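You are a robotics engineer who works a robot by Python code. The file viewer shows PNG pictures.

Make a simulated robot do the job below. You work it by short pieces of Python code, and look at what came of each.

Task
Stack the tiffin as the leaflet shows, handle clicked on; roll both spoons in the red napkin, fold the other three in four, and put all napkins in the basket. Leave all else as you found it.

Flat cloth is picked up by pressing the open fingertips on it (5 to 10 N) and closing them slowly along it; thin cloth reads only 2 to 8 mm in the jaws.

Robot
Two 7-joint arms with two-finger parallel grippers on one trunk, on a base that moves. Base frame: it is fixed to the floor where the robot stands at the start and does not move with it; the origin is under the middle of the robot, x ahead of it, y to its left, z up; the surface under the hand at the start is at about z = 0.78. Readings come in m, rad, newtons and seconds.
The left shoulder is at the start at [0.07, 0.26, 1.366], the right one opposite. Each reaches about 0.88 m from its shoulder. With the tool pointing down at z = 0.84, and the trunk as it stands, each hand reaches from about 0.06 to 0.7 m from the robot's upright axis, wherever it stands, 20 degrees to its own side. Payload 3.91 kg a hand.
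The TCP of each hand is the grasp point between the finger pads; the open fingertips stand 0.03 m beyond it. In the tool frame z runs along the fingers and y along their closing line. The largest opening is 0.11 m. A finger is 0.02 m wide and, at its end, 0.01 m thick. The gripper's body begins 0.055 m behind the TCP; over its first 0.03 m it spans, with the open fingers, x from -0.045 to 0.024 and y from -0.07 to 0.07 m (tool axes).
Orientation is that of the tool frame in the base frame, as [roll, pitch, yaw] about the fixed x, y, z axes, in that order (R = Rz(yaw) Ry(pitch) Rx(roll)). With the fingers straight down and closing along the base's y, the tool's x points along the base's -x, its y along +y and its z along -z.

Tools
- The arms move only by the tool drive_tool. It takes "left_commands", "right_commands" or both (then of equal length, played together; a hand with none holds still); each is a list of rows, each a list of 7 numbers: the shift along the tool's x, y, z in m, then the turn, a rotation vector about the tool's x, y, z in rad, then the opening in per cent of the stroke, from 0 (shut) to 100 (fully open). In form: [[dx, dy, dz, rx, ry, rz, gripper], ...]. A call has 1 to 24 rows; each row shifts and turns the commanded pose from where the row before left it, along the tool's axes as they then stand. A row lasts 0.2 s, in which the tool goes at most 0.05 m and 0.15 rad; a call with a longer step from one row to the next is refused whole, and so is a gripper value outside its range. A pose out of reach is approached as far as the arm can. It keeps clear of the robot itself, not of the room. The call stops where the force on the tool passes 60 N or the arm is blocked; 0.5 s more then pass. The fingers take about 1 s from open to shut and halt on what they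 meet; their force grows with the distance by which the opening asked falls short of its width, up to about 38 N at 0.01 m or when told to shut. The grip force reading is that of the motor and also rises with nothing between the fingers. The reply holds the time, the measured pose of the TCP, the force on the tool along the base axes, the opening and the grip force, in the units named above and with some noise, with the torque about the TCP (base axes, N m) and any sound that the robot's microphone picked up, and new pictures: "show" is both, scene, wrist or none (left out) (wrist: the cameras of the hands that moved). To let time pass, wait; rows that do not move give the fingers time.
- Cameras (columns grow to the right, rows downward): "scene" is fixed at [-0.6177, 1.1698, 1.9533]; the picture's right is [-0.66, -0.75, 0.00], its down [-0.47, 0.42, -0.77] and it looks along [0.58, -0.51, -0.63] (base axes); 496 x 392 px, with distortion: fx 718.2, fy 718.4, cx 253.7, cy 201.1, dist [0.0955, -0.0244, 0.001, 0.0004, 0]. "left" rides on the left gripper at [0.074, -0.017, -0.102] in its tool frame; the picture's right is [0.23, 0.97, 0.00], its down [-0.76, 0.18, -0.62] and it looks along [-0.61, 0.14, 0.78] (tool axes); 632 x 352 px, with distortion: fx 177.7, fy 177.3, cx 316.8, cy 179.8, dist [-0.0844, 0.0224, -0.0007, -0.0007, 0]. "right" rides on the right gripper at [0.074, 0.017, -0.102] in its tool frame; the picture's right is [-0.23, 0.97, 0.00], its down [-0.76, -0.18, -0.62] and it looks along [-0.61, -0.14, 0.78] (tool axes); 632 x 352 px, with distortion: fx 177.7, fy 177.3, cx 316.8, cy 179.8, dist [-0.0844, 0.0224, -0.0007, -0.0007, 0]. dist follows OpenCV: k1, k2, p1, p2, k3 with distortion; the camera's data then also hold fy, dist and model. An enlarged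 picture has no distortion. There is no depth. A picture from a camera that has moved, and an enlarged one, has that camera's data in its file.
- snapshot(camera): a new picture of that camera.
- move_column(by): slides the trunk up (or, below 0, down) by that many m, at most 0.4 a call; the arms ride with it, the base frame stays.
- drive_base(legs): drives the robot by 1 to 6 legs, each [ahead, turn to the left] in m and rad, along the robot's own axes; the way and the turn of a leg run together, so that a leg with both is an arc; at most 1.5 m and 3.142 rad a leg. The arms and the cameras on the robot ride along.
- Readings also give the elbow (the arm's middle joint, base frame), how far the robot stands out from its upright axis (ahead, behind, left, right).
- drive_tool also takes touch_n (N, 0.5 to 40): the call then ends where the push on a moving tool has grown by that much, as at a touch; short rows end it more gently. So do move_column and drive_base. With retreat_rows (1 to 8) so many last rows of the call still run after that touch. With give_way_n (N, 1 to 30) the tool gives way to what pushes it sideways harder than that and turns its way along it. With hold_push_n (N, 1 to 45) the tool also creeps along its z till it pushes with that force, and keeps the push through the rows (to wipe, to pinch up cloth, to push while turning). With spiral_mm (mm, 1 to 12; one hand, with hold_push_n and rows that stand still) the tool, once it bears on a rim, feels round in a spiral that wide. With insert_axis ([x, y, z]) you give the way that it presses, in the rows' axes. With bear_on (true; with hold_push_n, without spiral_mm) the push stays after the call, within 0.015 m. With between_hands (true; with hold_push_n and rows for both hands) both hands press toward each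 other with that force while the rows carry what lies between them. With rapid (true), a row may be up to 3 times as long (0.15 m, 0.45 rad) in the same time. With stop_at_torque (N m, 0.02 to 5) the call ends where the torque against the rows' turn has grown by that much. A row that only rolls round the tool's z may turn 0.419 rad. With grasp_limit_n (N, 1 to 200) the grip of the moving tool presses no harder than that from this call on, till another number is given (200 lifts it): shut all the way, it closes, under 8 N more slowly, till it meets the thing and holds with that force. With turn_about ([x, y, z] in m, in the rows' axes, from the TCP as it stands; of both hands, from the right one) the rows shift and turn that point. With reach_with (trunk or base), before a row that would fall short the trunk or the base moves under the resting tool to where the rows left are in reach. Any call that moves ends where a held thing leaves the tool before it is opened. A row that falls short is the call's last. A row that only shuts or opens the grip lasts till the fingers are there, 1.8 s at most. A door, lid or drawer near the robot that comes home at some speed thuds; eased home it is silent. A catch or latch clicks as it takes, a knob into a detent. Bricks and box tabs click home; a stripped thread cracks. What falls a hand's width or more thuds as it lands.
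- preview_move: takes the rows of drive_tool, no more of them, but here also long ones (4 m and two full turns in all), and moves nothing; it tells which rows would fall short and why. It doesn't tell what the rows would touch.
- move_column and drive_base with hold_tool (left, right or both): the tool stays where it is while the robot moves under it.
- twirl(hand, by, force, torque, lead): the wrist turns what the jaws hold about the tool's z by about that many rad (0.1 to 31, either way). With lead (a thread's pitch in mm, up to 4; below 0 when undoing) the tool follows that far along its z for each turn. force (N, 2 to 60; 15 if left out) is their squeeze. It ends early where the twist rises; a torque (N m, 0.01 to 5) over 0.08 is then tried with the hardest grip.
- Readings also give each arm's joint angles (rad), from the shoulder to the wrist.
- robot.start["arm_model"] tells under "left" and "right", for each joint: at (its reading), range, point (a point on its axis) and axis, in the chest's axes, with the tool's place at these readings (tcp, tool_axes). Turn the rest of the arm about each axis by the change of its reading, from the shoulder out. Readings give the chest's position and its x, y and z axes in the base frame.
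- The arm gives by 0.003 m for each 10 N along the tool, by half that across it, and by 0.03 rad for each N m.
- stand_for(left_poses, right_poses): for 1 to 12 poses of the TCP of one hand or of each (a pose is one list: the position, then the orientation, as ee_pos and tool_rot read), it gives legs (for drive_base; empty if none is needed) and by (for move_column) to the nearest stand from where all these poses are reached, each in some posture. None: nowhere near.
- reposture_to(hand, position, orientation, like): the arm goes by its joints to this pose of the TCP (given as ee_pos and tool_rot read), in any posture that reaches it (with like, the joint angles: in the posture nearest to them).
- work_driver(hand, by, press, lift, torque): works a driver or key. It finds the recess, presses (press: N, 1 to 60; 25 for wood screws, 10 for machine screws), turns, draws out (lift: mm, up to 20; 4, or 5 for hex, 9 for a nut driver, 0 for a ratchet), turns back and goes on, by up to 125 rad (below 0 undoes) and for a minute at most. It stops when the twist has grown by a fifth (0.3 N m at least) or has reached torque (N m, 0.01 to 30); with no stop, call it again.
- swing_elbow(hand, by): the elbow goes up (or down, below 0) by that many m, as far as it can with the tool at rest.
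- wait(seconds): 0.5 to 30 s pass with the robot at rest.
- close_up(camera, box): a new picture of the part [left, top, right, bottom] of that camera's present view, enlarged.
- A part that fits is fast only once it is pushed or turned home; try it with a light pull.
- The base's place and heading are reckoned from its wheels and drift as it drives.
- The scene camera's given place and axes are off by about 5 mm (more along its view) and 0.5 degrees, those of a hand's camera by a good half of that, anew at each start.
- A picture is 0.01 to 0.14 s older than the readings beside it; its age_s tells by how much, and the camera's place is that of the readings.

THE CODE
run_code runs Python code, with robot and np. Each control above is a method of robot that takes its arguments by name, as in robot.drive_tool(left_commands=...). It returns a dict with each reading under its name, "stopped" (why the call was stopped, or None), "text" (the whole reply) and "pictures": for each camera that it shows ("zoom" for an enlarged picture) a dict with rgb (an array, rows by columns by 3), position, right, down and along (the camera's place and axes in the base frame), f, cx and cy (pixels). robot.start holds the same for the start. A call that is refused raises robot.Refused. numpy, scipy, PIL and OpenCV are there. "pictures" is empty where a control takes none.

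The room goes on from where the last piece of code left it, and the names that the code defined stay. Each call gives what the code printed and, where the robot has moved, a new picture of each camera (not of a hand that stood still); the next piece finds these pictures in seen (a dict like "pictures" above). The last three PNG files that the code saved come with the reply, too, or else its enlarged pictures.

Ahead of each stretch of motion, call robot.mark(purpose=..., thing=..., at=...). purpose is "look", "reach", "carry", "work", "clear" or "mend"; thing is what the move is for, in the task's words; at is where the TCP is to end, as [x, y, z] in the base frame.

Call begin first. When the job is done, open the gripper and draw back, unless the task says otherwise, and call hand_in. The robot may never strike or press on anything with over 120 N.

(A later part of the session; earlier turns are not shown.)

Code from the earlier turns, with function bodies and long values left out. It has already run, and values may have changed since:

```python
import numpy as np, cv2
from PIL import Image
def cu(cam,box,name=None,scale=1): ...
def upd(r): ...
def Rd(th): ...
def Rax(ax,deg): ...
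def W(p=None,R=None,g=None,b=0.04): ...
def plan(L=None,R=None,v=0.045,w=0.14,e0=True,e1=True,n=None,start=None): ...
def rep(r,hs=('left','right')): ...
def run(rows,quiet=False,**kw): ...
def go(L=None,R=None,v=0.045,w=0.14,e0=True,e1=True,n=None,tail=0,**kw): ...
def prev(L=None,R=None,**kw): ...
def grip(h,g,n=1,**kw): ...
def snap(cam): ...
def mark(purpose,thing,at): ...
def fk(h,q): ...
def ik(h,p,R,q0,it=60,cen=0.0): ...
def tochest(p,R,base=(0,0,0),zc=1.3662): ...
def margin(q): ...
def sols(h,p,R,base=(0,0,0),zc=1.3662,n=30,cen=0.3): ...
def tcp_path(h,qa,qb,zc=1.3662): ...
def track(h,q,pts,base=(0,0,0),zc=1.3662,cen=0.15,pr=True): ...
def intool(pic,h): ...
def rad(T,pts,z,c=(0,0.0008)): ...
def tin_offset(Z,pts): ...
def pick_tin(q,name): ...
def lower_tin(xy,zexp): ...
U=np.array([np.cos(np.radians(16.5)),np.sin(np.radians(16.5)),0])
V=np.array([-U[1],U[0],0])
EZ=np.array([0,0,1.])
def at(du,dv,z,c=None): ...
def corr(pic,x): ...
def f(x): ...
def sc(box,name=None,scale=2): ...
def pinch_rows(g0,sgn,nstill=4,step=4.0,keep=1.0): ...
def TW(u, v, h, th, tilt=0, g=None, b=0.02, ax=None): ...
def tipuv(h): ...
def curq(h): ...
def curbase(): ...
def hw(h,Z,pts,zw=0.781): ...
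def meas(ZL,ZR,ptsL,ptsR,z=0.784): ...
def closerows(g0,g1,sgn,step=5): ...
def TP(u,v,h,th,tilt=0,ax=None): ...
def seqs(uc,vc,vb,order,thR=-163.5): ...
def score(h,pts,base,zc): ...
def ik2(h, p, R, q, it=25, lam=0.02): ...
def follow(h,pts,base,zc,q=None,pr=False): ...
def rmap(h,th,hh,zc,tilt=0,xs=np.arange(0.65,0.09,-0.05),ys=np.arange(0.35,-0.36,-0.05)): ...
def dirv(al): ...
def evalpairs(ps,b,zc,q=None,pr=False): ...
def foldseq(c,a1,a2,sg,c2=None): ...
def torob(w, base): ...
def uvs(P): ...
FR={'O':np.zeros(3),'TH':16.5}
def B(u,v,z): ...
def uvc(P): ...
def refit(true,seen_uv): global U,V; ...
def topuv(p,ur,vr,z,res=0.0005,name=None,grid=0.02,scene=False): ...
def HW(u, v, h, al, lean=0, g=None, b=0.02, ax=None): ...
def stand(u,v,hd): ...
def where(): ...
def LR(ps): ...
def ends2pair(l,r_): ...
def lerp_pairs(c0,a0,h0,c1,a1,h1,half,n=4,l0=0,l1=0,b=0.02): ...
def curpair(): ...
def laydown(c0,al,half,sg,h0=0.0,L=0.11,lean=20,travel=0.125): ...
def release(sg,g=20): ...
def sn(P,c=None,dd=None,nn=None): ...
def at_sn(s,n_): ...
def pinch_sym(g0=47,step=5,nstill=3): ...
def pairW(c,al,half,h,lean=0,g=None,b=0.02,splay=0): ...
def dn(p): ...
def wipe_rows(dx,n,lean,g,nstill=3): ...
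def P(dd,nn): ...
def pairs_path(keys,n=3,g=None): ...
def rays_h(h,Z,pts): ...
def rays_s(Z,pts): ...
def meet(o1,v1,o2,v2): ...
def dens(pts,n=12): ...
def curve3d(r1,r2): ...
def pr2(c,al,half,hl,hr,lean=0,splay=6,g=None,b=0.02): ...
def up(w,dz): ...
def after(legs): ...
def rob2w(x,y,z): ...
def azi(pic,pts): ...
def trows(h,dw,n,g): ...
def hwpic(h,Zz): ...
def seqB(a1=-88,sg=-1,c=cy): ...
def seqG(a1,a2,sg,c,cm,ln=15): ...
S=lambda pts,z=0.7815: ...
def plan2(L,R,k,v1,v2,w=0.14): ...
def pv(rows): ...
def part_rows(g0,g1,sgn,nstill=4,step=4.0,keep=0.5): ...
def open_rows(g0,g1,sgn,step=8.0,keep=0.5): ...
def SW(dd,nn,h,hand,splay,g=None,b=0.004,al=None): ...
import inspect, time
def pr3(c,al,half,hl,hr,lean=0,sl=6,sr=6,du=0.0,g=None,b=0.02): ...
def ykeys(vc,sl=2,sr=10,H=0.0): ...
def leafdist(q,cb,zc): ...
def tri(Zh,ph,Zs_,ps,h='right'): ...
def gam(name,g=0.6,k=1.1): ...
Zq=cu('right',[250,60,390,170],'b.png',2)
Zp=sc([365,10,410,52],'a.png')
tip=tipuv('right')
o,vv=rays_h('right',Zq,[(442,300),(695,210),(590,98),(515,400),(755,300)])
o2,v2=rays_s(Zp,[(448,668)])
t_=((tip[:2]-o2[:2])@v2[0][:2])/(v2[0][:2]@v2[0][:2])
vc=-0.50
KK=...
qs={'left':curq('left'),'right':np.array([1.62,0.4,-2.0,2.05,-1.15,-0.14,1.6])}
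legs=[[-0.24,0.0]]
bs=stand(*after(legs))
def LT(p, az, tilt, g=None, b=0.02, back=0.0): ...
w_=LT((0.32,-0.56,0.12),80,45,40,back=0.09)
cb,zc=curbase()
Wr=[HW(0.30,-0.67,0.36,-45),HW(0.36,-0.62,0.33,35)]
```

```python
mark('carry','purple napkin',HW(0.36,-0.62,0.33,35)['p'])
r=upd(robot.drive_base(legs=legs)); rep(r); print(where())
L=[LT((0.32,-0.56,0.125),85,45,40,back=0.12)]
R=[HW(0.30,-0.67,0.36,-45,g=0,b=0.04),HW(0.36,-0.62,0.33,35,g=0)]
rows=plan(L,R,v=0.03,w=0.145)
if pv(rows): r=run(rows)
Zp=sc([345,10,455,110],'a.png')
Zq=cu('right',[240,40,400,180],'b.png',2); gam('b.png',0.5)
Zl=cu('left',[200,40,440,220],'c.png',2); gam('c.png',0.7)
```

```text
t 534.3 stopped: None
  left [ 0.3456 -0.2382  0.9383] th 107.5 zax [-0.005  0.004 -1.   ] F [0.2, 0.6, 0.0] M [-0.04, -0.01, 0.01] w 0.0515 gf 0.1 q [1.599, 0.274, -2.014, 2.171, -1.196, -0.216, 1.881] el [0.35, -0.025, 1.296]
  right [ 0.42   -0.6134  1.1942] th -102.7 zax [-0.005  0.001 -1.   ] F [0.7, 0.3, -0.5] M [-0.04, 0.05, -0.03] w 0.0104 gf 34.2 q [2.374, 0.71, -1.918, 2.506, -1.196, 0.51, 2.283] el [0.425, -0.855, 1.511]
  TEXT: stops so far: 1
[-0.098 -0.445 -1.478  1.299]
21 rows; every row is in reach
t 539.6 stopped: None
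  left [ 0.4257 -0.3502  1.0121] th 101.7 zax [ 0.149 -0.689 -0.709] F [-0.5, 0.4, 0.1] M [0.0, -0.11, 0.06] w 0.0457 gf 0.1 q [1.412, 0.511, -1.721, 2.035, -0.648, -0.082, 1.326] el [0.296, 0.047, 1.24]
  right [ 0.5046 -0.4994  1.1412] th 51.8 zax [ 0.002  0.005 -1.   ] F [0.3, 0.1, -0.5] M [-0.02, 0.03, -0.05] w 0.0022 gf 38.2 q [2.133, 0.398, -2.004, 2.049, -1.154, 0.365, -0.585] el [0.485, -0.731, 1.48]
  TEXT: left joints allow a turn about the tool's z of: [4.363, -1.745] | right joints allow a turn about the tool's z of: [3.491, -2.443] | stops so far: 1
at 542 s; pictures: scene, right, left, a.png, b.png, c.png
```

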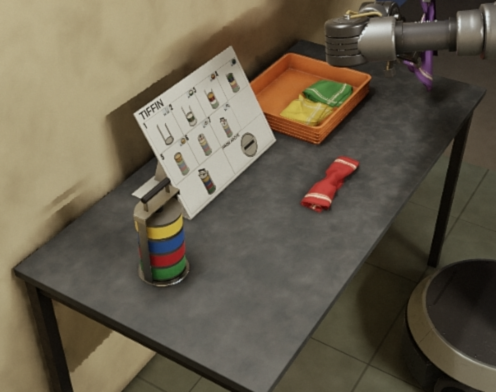

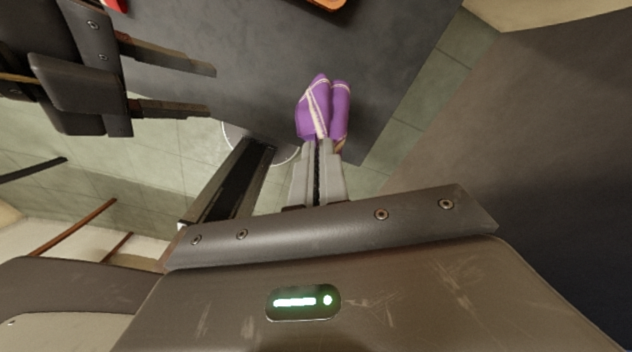

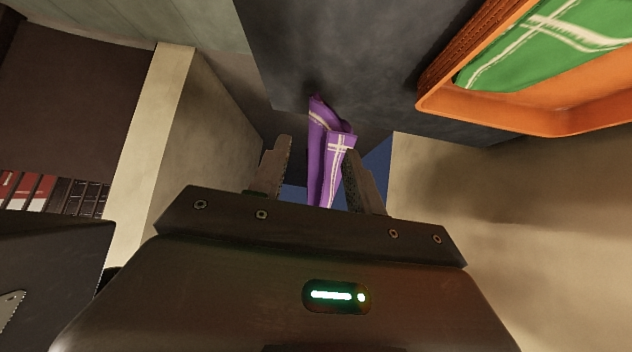

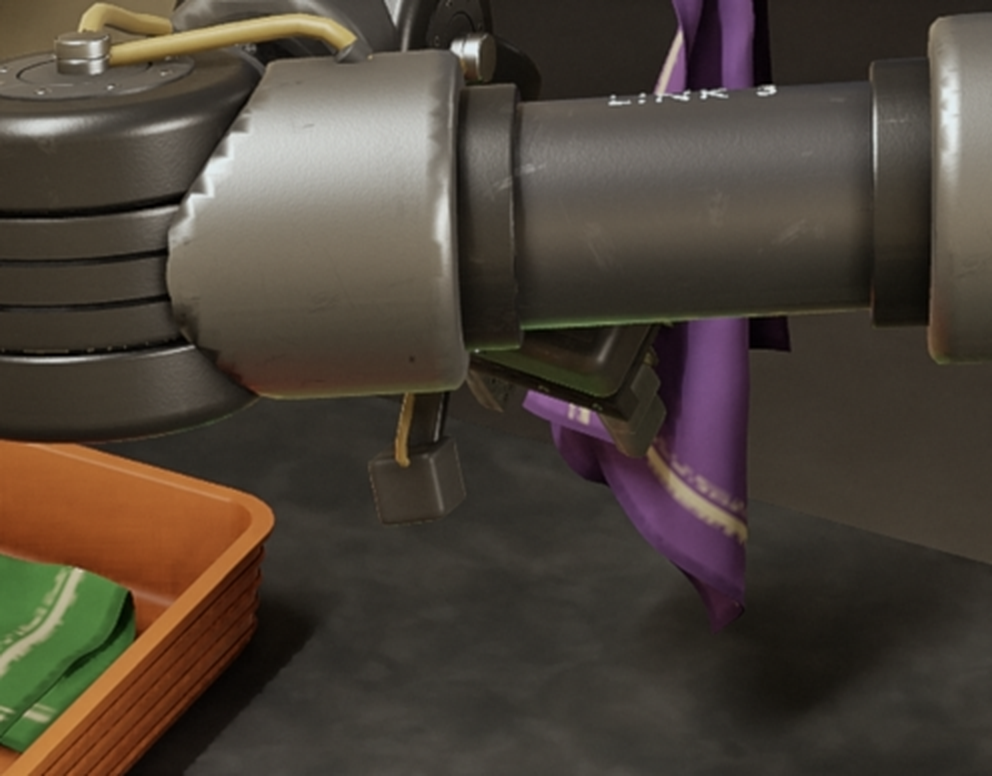

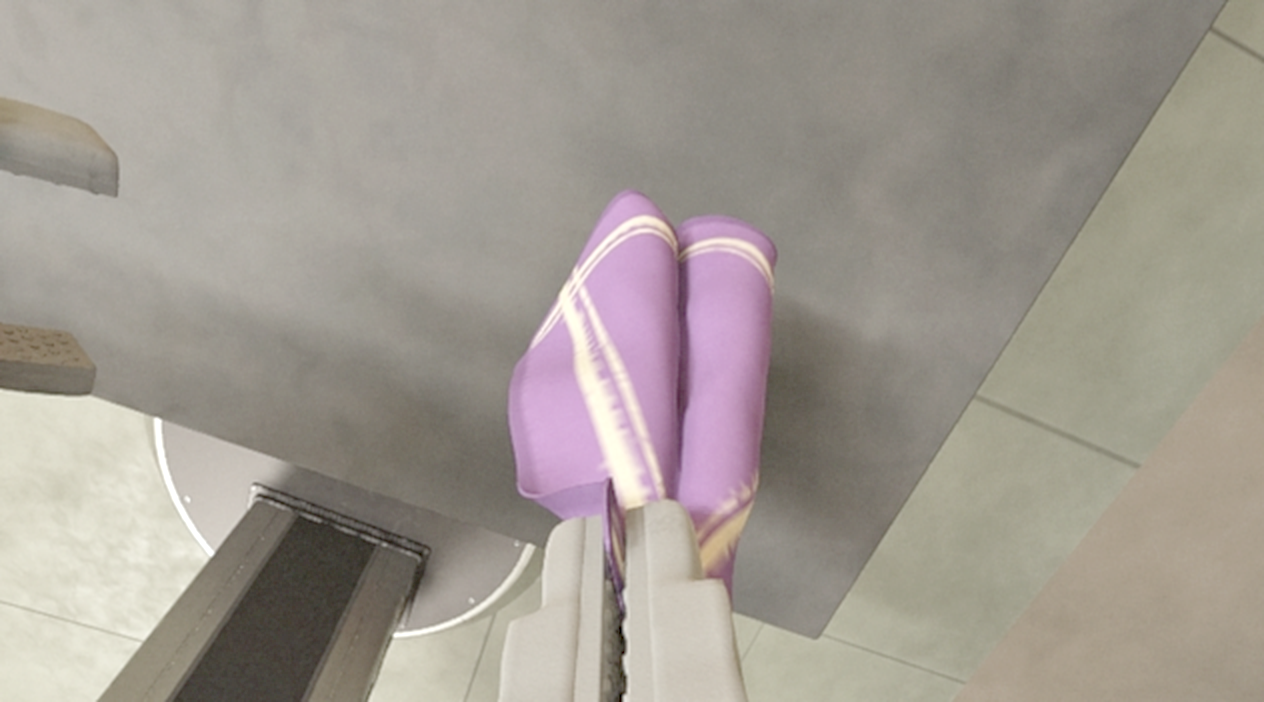

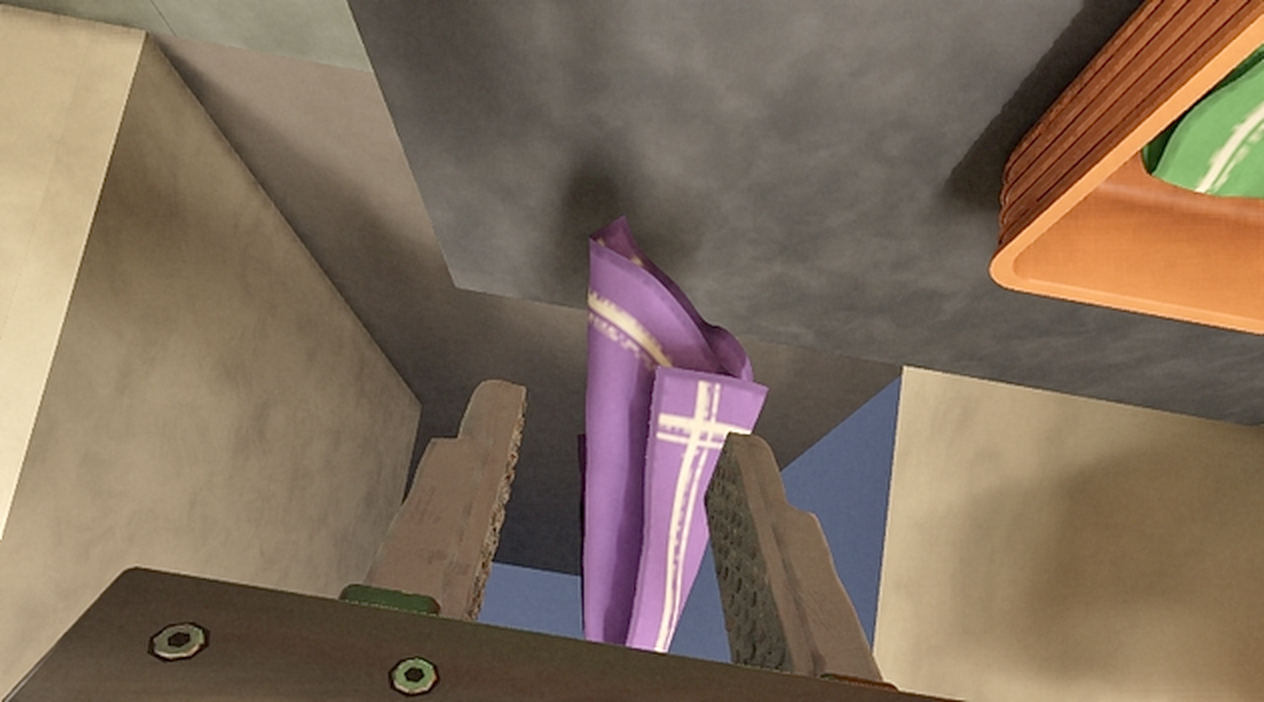

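```python
Zl2=cu('left',[285,85,375,185],'c.png',3); gam('c.png',0.8)
Zq2=cu('right',[280,65,365,155],'b.png',3); gam('b.png',0.8)
def tri2(Za,pa,Zb,pb):
    o1,v1=rays_h('left',Za,pa); o2,v2=rays_h('right',Zb,pb); out=[]
    for a,b in zip(v1,v2):
        m,e=meet(o1,a,o2,b); out.append(m-[0,0,0.78]); print(out[-1].round(4),round(e,4))
    return np.array(out)
X=tri2(Zl,[(703,428),(767,388),(657,367)],Zq,[(565,295),(630,190),(515,370)])
print(tipuv('right'),tipuv('left'), Image.open('c.png').size,Image.open('b.png').size)
```

```text
[ 0.3588 -0.5977  0.1609] 0.0056
[ 0.3891 -0.6085  0.1325] 0.0009
[ 0.3295 -0.5884  0.1438] 0.0161
[ 0.3572 -0.6201  0.3312] [ 0.324  -0.4754  0.2108] (1896, 1053) (1896, 1053)
at 542 s; pictures: c.png, b.png
```

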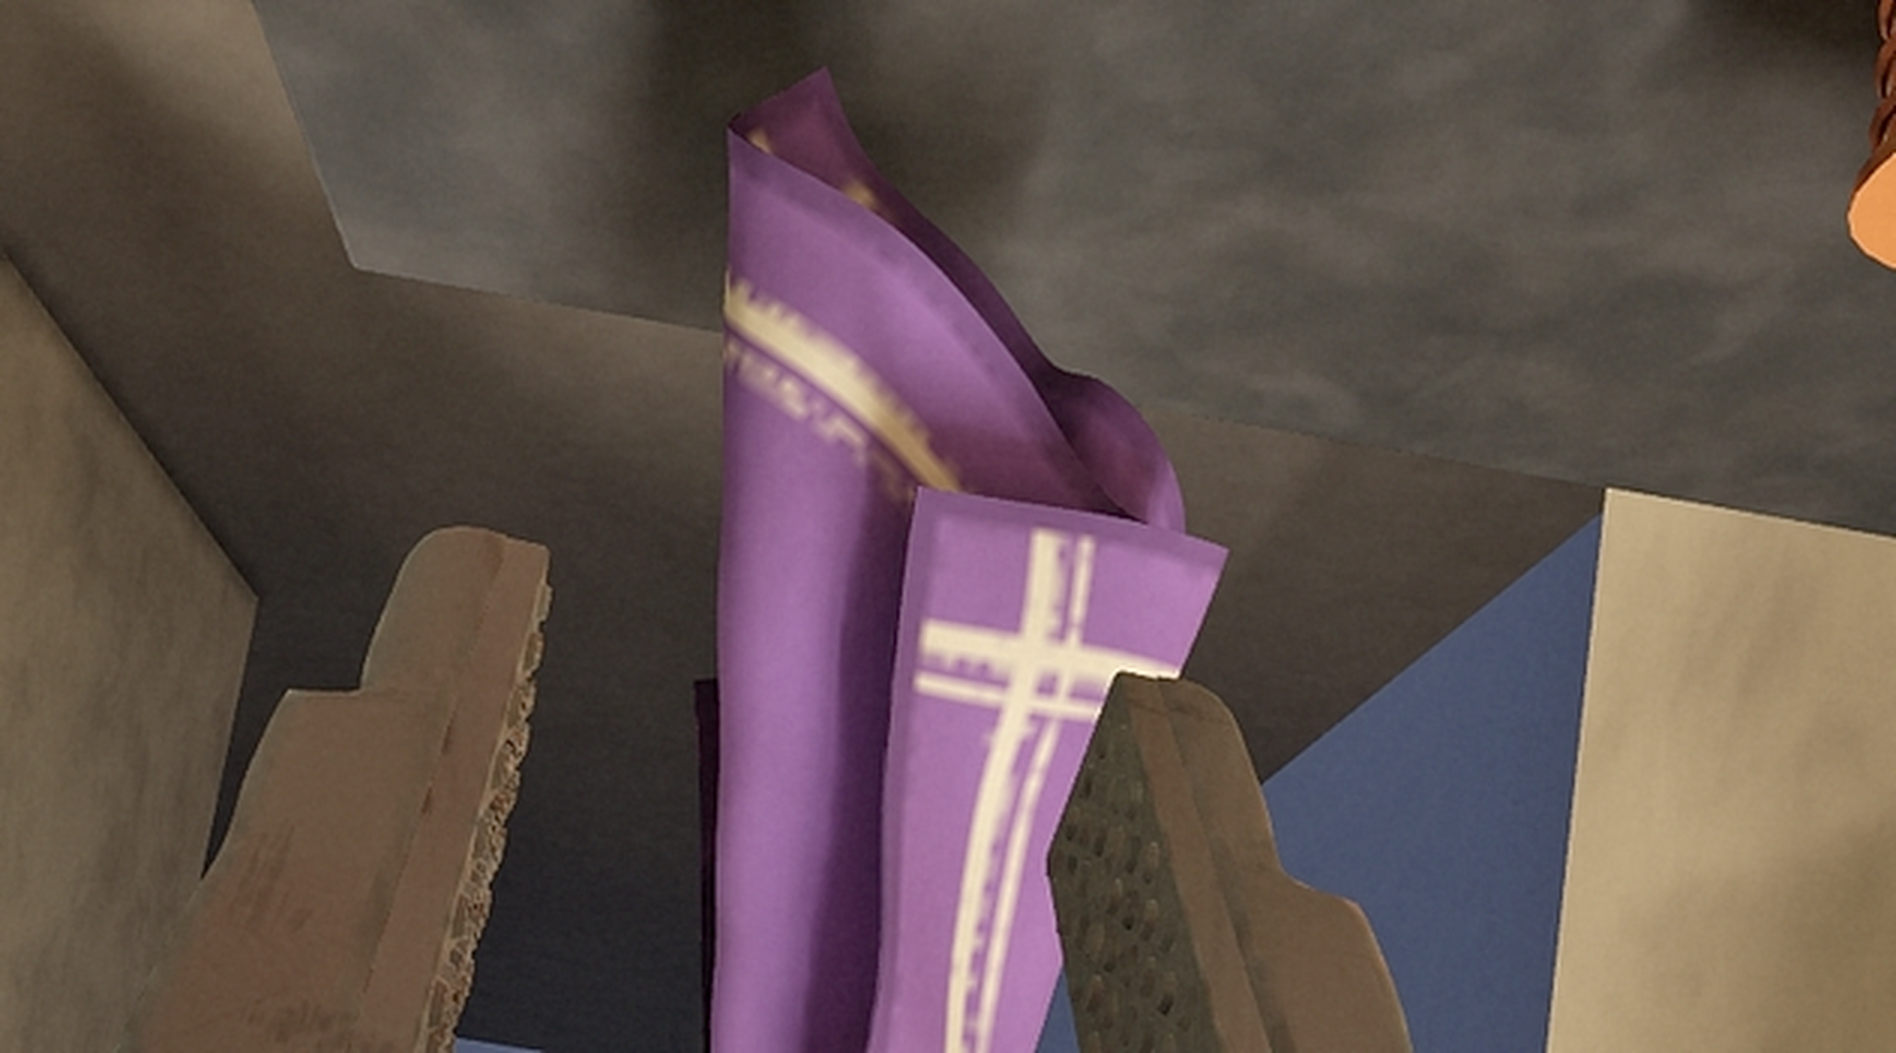

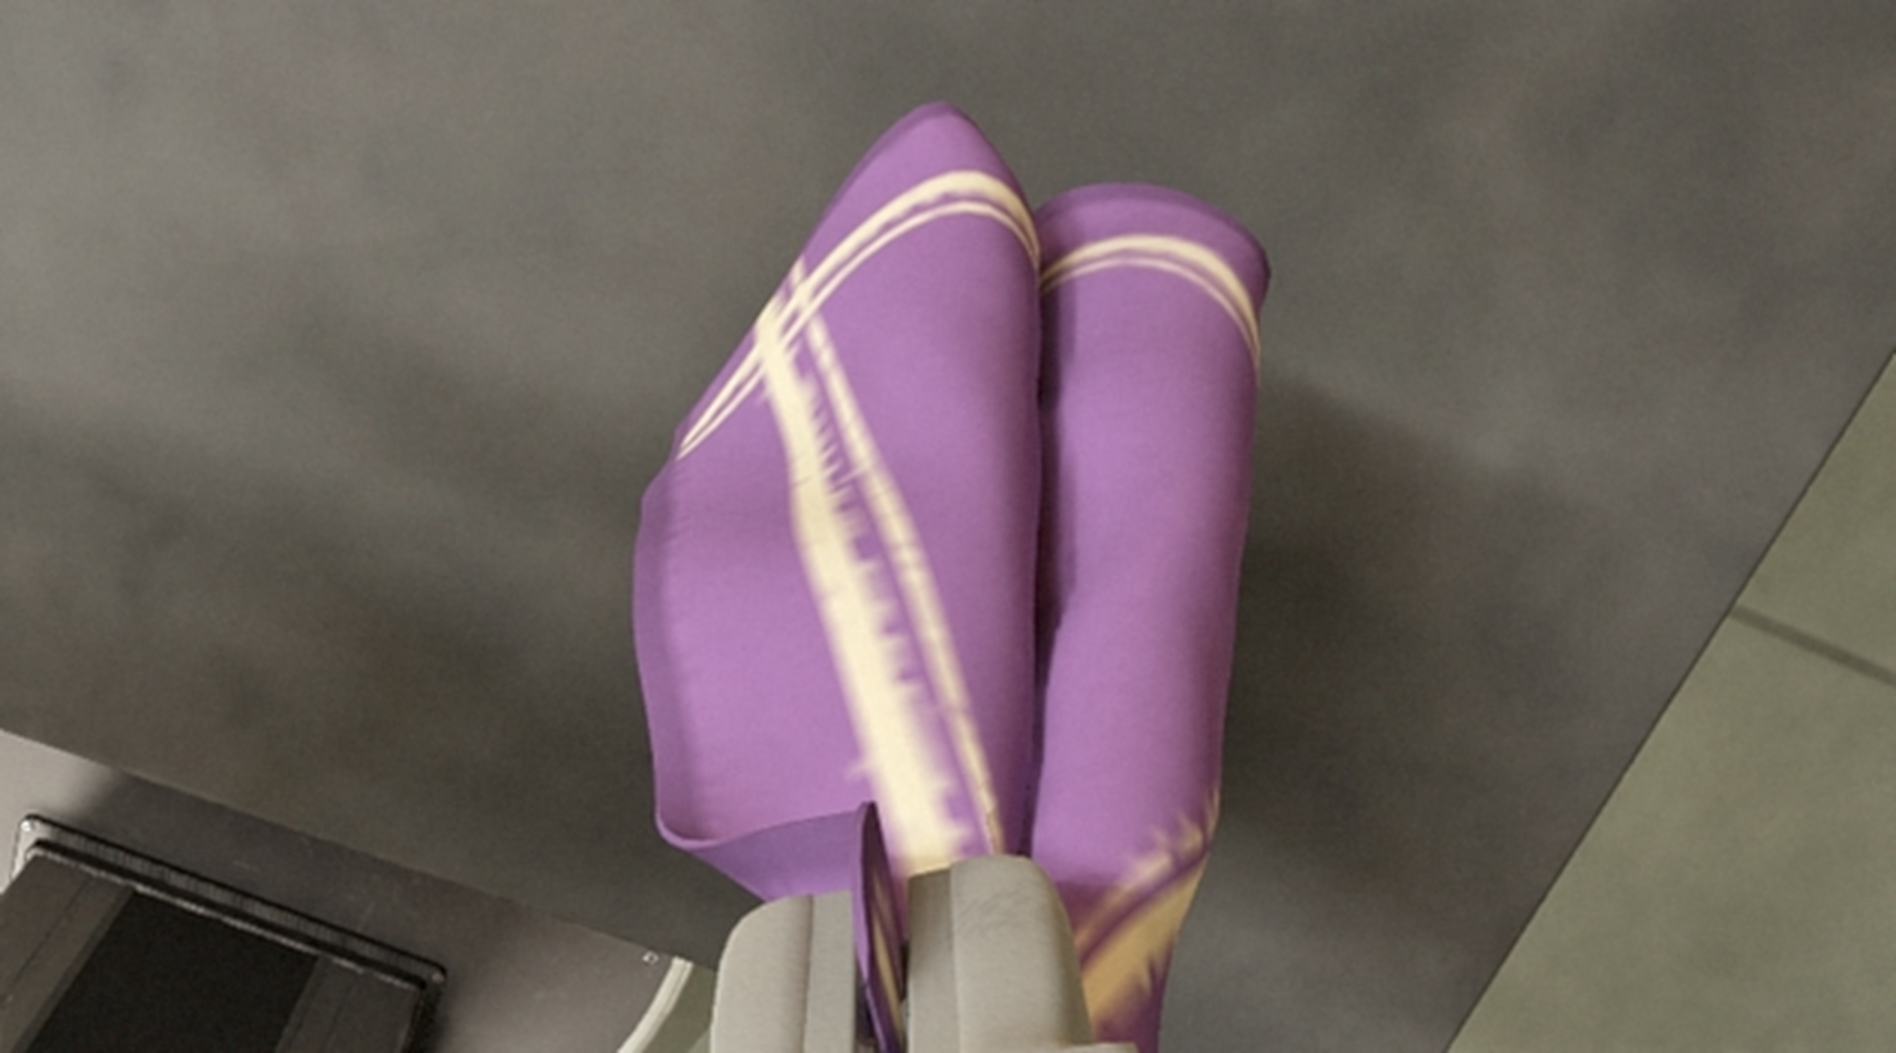

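```python
k3=2/3
tri(Zl2,np.array([(733,128),(826,68),(1228,550),(698,680)])*k3,Zp,[(745,597),(720,630),(523,402),(790,351)],'left')
X=tri2(Zl2,np.array([(1038,652),(1228,550),(925,635),(1048,535)])*k3,Zq2,np.array([(770,325),(935,103),(683,450),(800,262)])*k3)
o,vv=rays_h('left',Zl2,np.array([(918,487),(900,640),(882,820),(870,1040),(960,490),(730,305),(720,700),(715,1040)])*k3)
for v_ in vv: print([(o+v_*(vq-o[1])/v_[1]-[0,0,0.78]).round(3).tolist() for vq in (-0.595,-0.62)])
```

```text
[ 0.2967 -0.6394  0.0602] -0.006
[ 0.3106 -0.66    0.031 ] -0.006
[ 0.4    -0.6462  0.1163] -0.0005
[ 0.3069 -0.6798  0.1489] -0.0021
[ 0.3608 -0.5974  0.1588] -0.0012
[ 0.3913 -0.6104  0.1315] -0.001
[ 0.342  -0.5911  0.1617] 0.0
[ 0.3631 -0.5998  0.1381] -0.0073
[[0.338, -0.595, 0.137], [0.339, -0.62, 0.126]]
[[0.339, -0.595, 0.162], [0.341, -0.62, 0.153]]
[[0.34, -0.595, 0.19], [0.342, -0.62, 0.184]]
[[0.344, -0.595, 0.223], [0.346, -0.62, 0.22]]
[[0.344, -0.595, 0.137], [0.347, -0.62, 0.126]]
[[0.305, -0.595, 0.114], [0.303, -0.62, 0.101]]
[[0.313, -0.595, 0.176], [0.313, -0.62, 0.169]]
[[0.321, -0.595, 0.227], [0.321, -0.62, 0.224]]
at 542 s; pictures: none, as the robot has not moved
```

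```python
Pt=np.array([0.357+0.023,-0.620+0.026-0.018,0.150])
L=[LT(Pt,87,65,32,back=0.075)]
R=[HW(0.357,-0.620,0.331,-40,g=0)]
cb,zc=curbase(); print(follow('left',[(L[0]['p'],L[0]['R']),(LT(Pt,87,65)['p'],L[0]['R'])],cb,zc,curq('left'),True)[0])
rows=plan(L,R,v=0.025,w=0.12)
if pv(rows):
    mark('reach','purple napkin',LT(Pt,87,65)['p']); r=run(rows)
time.sleep(1.0)
Zl2=cu('left',[250,70,400,200],'c.png',2); gam('c.png',0.8)
Zq2=cu('right',[240,60,400,190],'b.png',2); gam('b.png',0.6)
```

```text
left [ 0.385 -0.517  0.974] [ 1.16  0.43 -1.66  1.66 -0.33  0.15  1.04] e 0.0000 el [ 0.4   0.39 -0.15]
left [ 0.381 -0.585  0.943] [ 1.1   0.24 -1.67  1.49 -0.3   0.13  1.02] e 0.0000 el [ 0.4   0.32 -0.17]
[0.827  0.6451]
13 rows; every row is in reach
t 544.7 stopped: None
  left [ 0.5016 -0.3923  0.9749] th 104.0 zax [ 0.221 -0.88  -0.419] F [-0.4, 0.3, 0.3] M [0.05, -0.09, 0.07] w 0.0367 gf 0.1 q [1.152, 0.426, -1.646, 1.662, -0.337, 0.157, 1.037] el [0.29, 0.014, 1.151]
  right [ 0.5049 -0.4991  1.1408] th -22.7 zax [-0.001 -0.003 -1.   ] F [0.5, 0.0, -0.7] M [-0.01, 0.06, 0.0] w 0.0022 gf 38.2 q [2.077, 0.41, -1.92, 2.037, -1.243, 0.354, 0.702] el [0.493, -0.732, 1.464]
  TEXT: left joints allow a turn about the tool's z of: [4.363, -2.269] | right joints allow a turn about the tool's z of: [2.269, -3.665] | stops so far: 1
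at 545 s; pictures: scene, right, left, c.png, b.png
```

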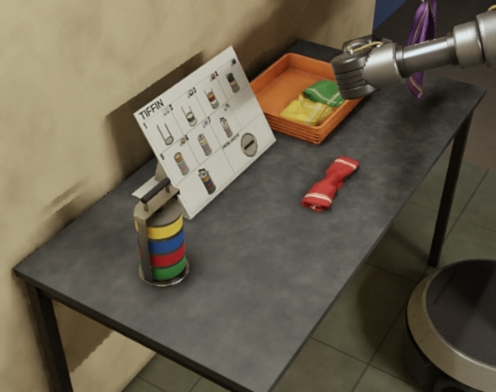

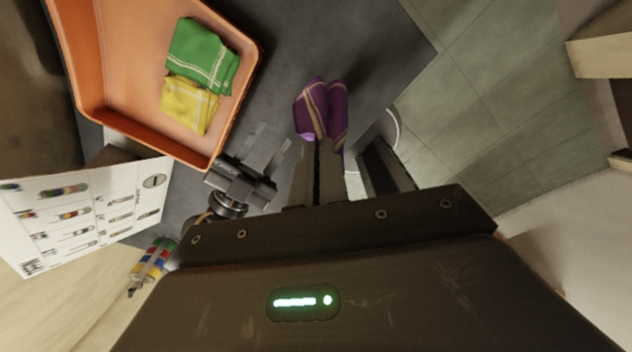

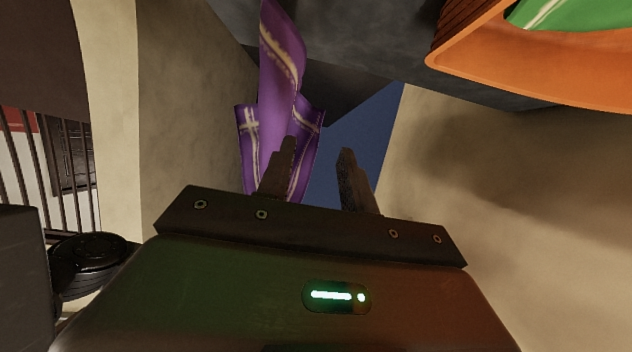

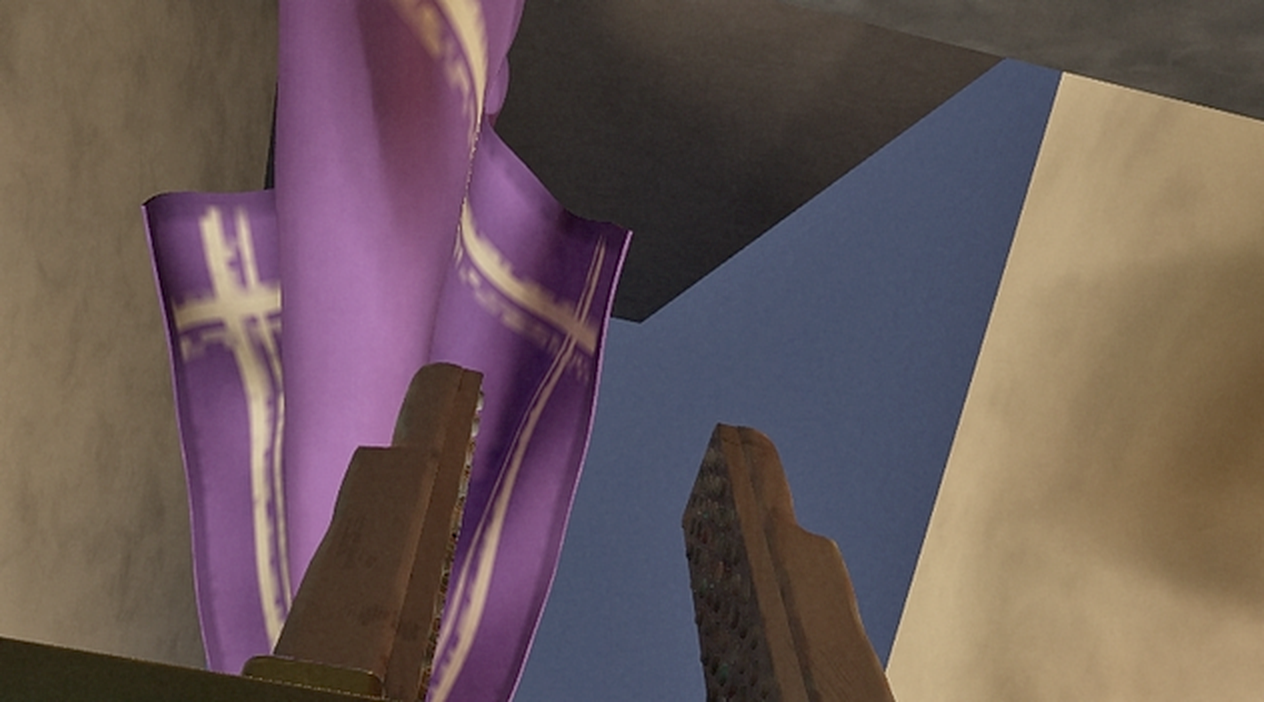

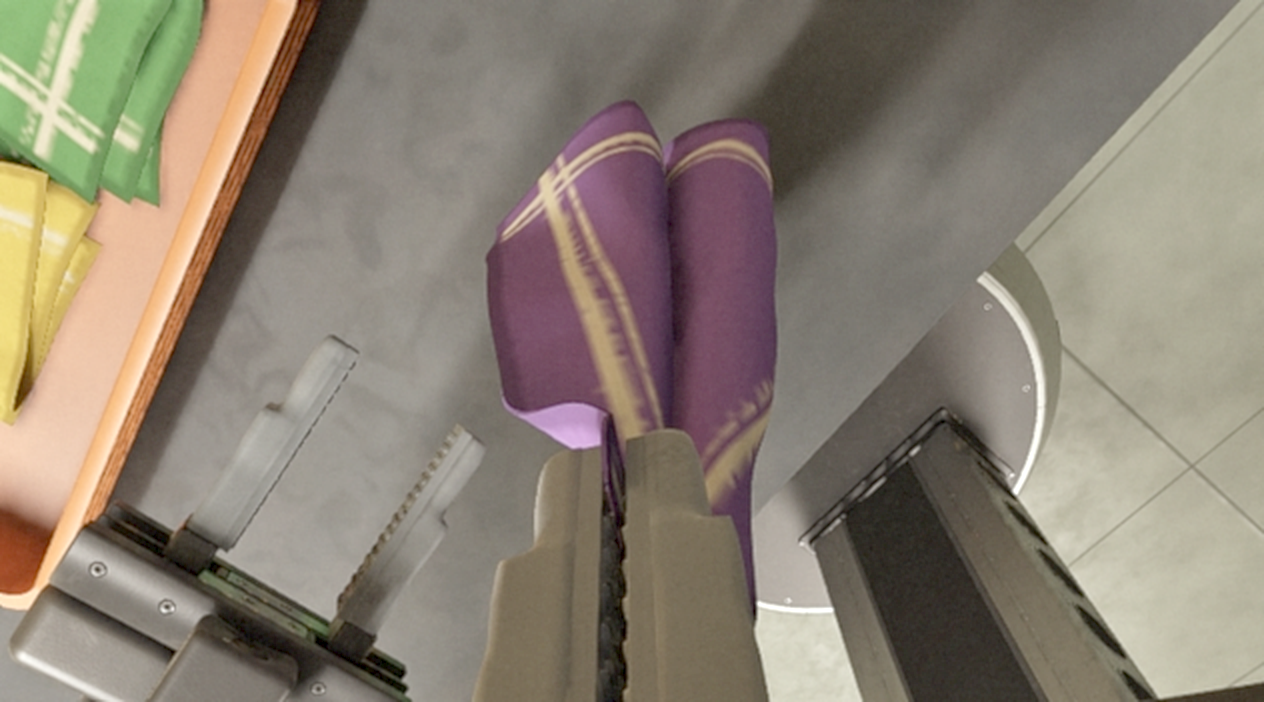

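```python
X=tri2(Zl2,[(596,347),(572,325),(622,275)],Zq2,[(503,238),(548,180),(500,225)])
o,vv=rays_h('left',Zl2,[(631,231),(590,430)])
for v_ in vv: print((o+v_*(X[0][1]-o[1])/v_[1]-[0,0,0.78]).round(4))
print(tipuv('left'),tipuv('right'))
```

```text
[ 0.3851 -0.5961  0.1637] -0.0012
[ 0.3812 -0.6169  0.1591] -0.0046
[ 0.3872 -0.5947  0.1485] -0.001
[ 0.3868 -0.5961  0.1395]
[ 0.3869 -0.5961  0.1811]
[ 0.3844 -0.5442  0.1823] [ 0.3574 -0.6201  0.3308]
at 545 s; pictures: none, as the robot has not moved
```

```python
Pt=np.array([0.3830,-0.621,0.1435])
L=[LT(Pt,83,66,28,back=0.03,b=0.01),LT(Pt,83,66,26)]
rows=plan(L,None,v=0.016,w=0.06)
rows['left']+=[[0,0,0,0,0,0,g_] for g_ in (18,9,0,0)]
r=run(rows)
Zl2=cu('left',[250,70,400,200],'c.png',2); gam('c.png',0.8)
Zq2=cu('right',[240,60,400,190],'b.png',2); gam('b.png',0.6)
print(tipuv('left'),tipuv('right'),np.linalg.norm(tipuv('left')-tipuv('right')))
```

```text
t 549.3 stopped: None
  left [ 0.525  -0.4657  0.9348] th 100.3 zax [ 0.163 -0.898 -0.408] F [-0.8, 0.0, 0.3] M [0.06, -0.11, 0.12] w 0.0018 gf 19.0 q [1.105, 0.195, -1.681, 1.381, -0.316, 0.251, 0.969] el [0.323, -0.065, 1.127]
  TEXT: left joints allow a turn about the tool's z of: [4.538, -2.793] | stops so far: 1
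[ 0.3833 -0.6212  0.1425] [ 0.3574 -0.6199  0.3308] 0.1900320627969964
at 550 s; pictures: scene, left, c.png, b.png
```

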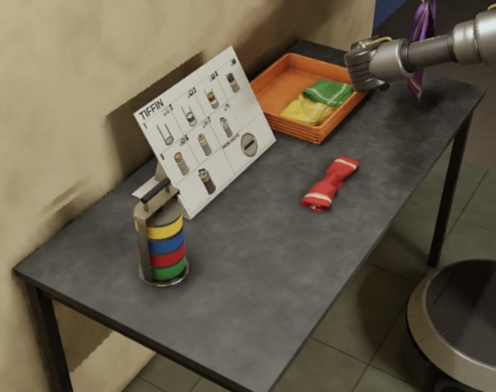

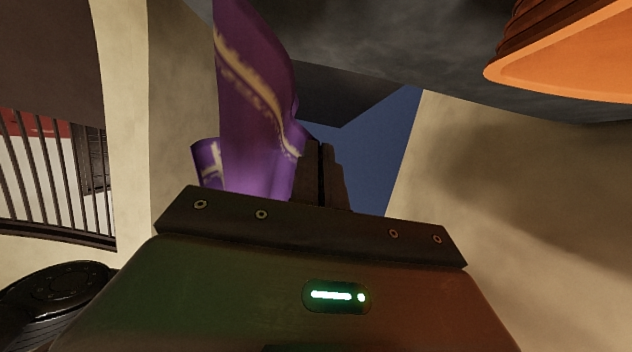

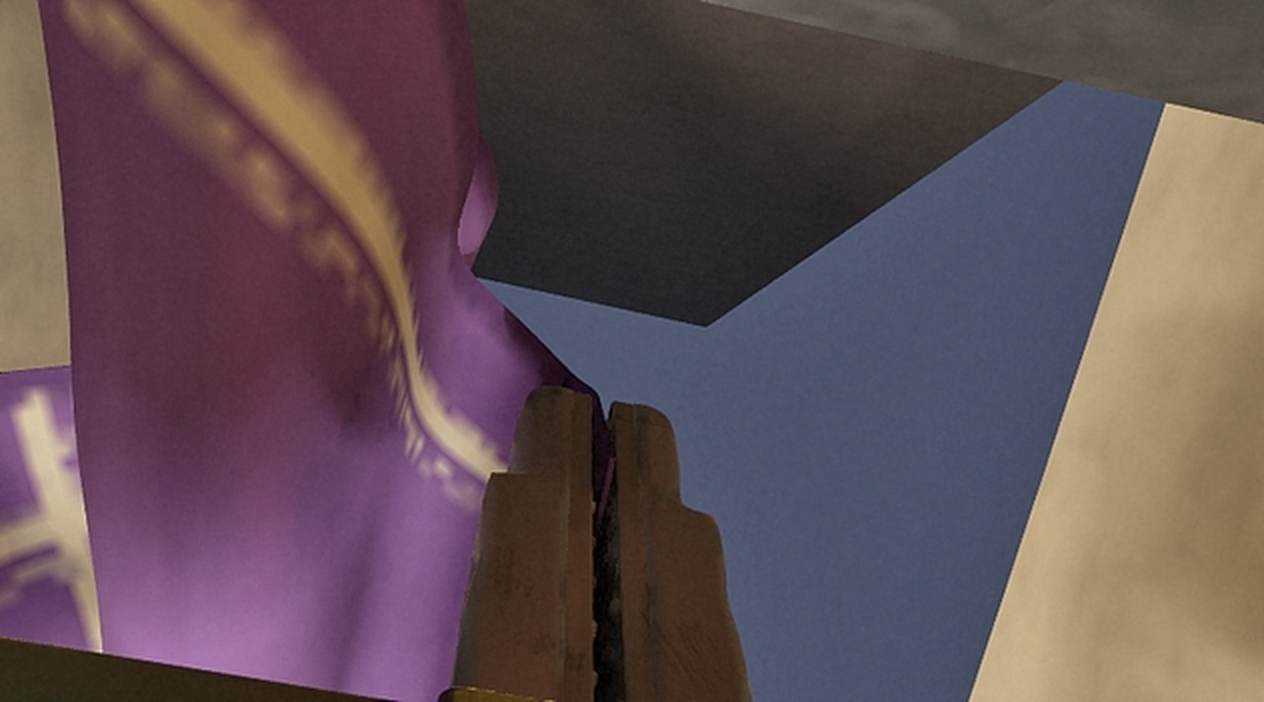

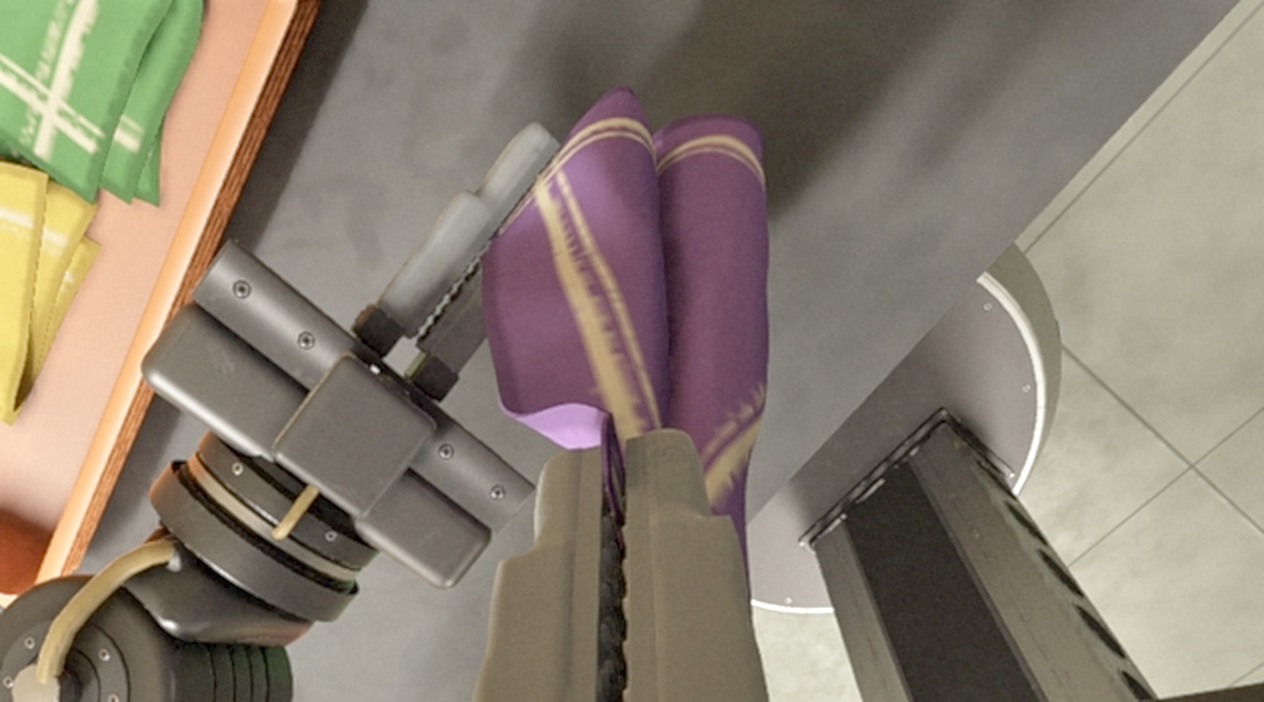

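```python
L=[];R=[]
for s in np.linspace(0,1,7)[1:]:
    pr=np.array([0.357,-0.620,0.331])*(1-s)+np.array([0.30,-0.62,0.275])*s
    ph=np.radians(90*s); rad=0.186*(1-s)+0.18*s
    pl=pr+np.array([0.026*(1-s),rad*np.sin(ph),-rad*np.cos(ph)])
    L.append(LT(pl,83+7*s,66*(1-s),0)); R.append(HW(pr[0],pr[1],pr[2],-40-50*s,g=0))
cb,zc=curbase(); print(evalpairs(list(zip(L,R)),cb,zc,{h:curq(h) for h in ('left','right')}))
rows=plan(L,R,v=0.022,w=0.10)
if pv(rows):
    mark('work','purple napkin',L[-1]['p']); r=run(rows)
time.sleep(1.0)
Zp=sc([355,0,485,115],'a.png')
Zl2=cu('left',[220,30,420,210],'c.png',2); gam('c.png',0.7)
Zq2=cu('right',[220,30,420,210],'b.png',2); gam('b.png',0.6)
```

```text
[[0.69 0.74 0.61 0.45 0.45 0.4 ]
 [0.42 0.38 0.34 0.31 0.27 0.24]]
14 rows; every row is in reach
t 552.9 stopped: None
  left [ 0.3968 -0.3445  1.0858] th 107.5 zax [ 0.  0. -1.] F [0.7, -2.4, -0.9] M [-0.04, -0.04, -0.01] w 0.0018 gf 19.5 q [1.927, 0.026, -1.812, 2.014, -1.213, 0.225, 2.016] el [0.362, -0.121, 1.424]
  right [ 0.4501 -0.5158  1.0855] th -72.6 zax [-0.004  0.006 -1.   ] F [-0.8, 3.3, 0.5] M [0.08, 0.06, 0.01] w 0.0022 gf 37.6 q [1.96, 0.431, -1.899, 2.272, -1.216, 0.169, 1.784] el [0.509, -0.735, 1.425]
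  TEXT: left joints allow a turn about the tool's z of: [5.061, -0.873] | right joints allow a turn about the tool's z of: [1.222, -4.712] | stops so far: 1
at 554 s; pictures: scene, right, left, a.png, c.png, b.png
```

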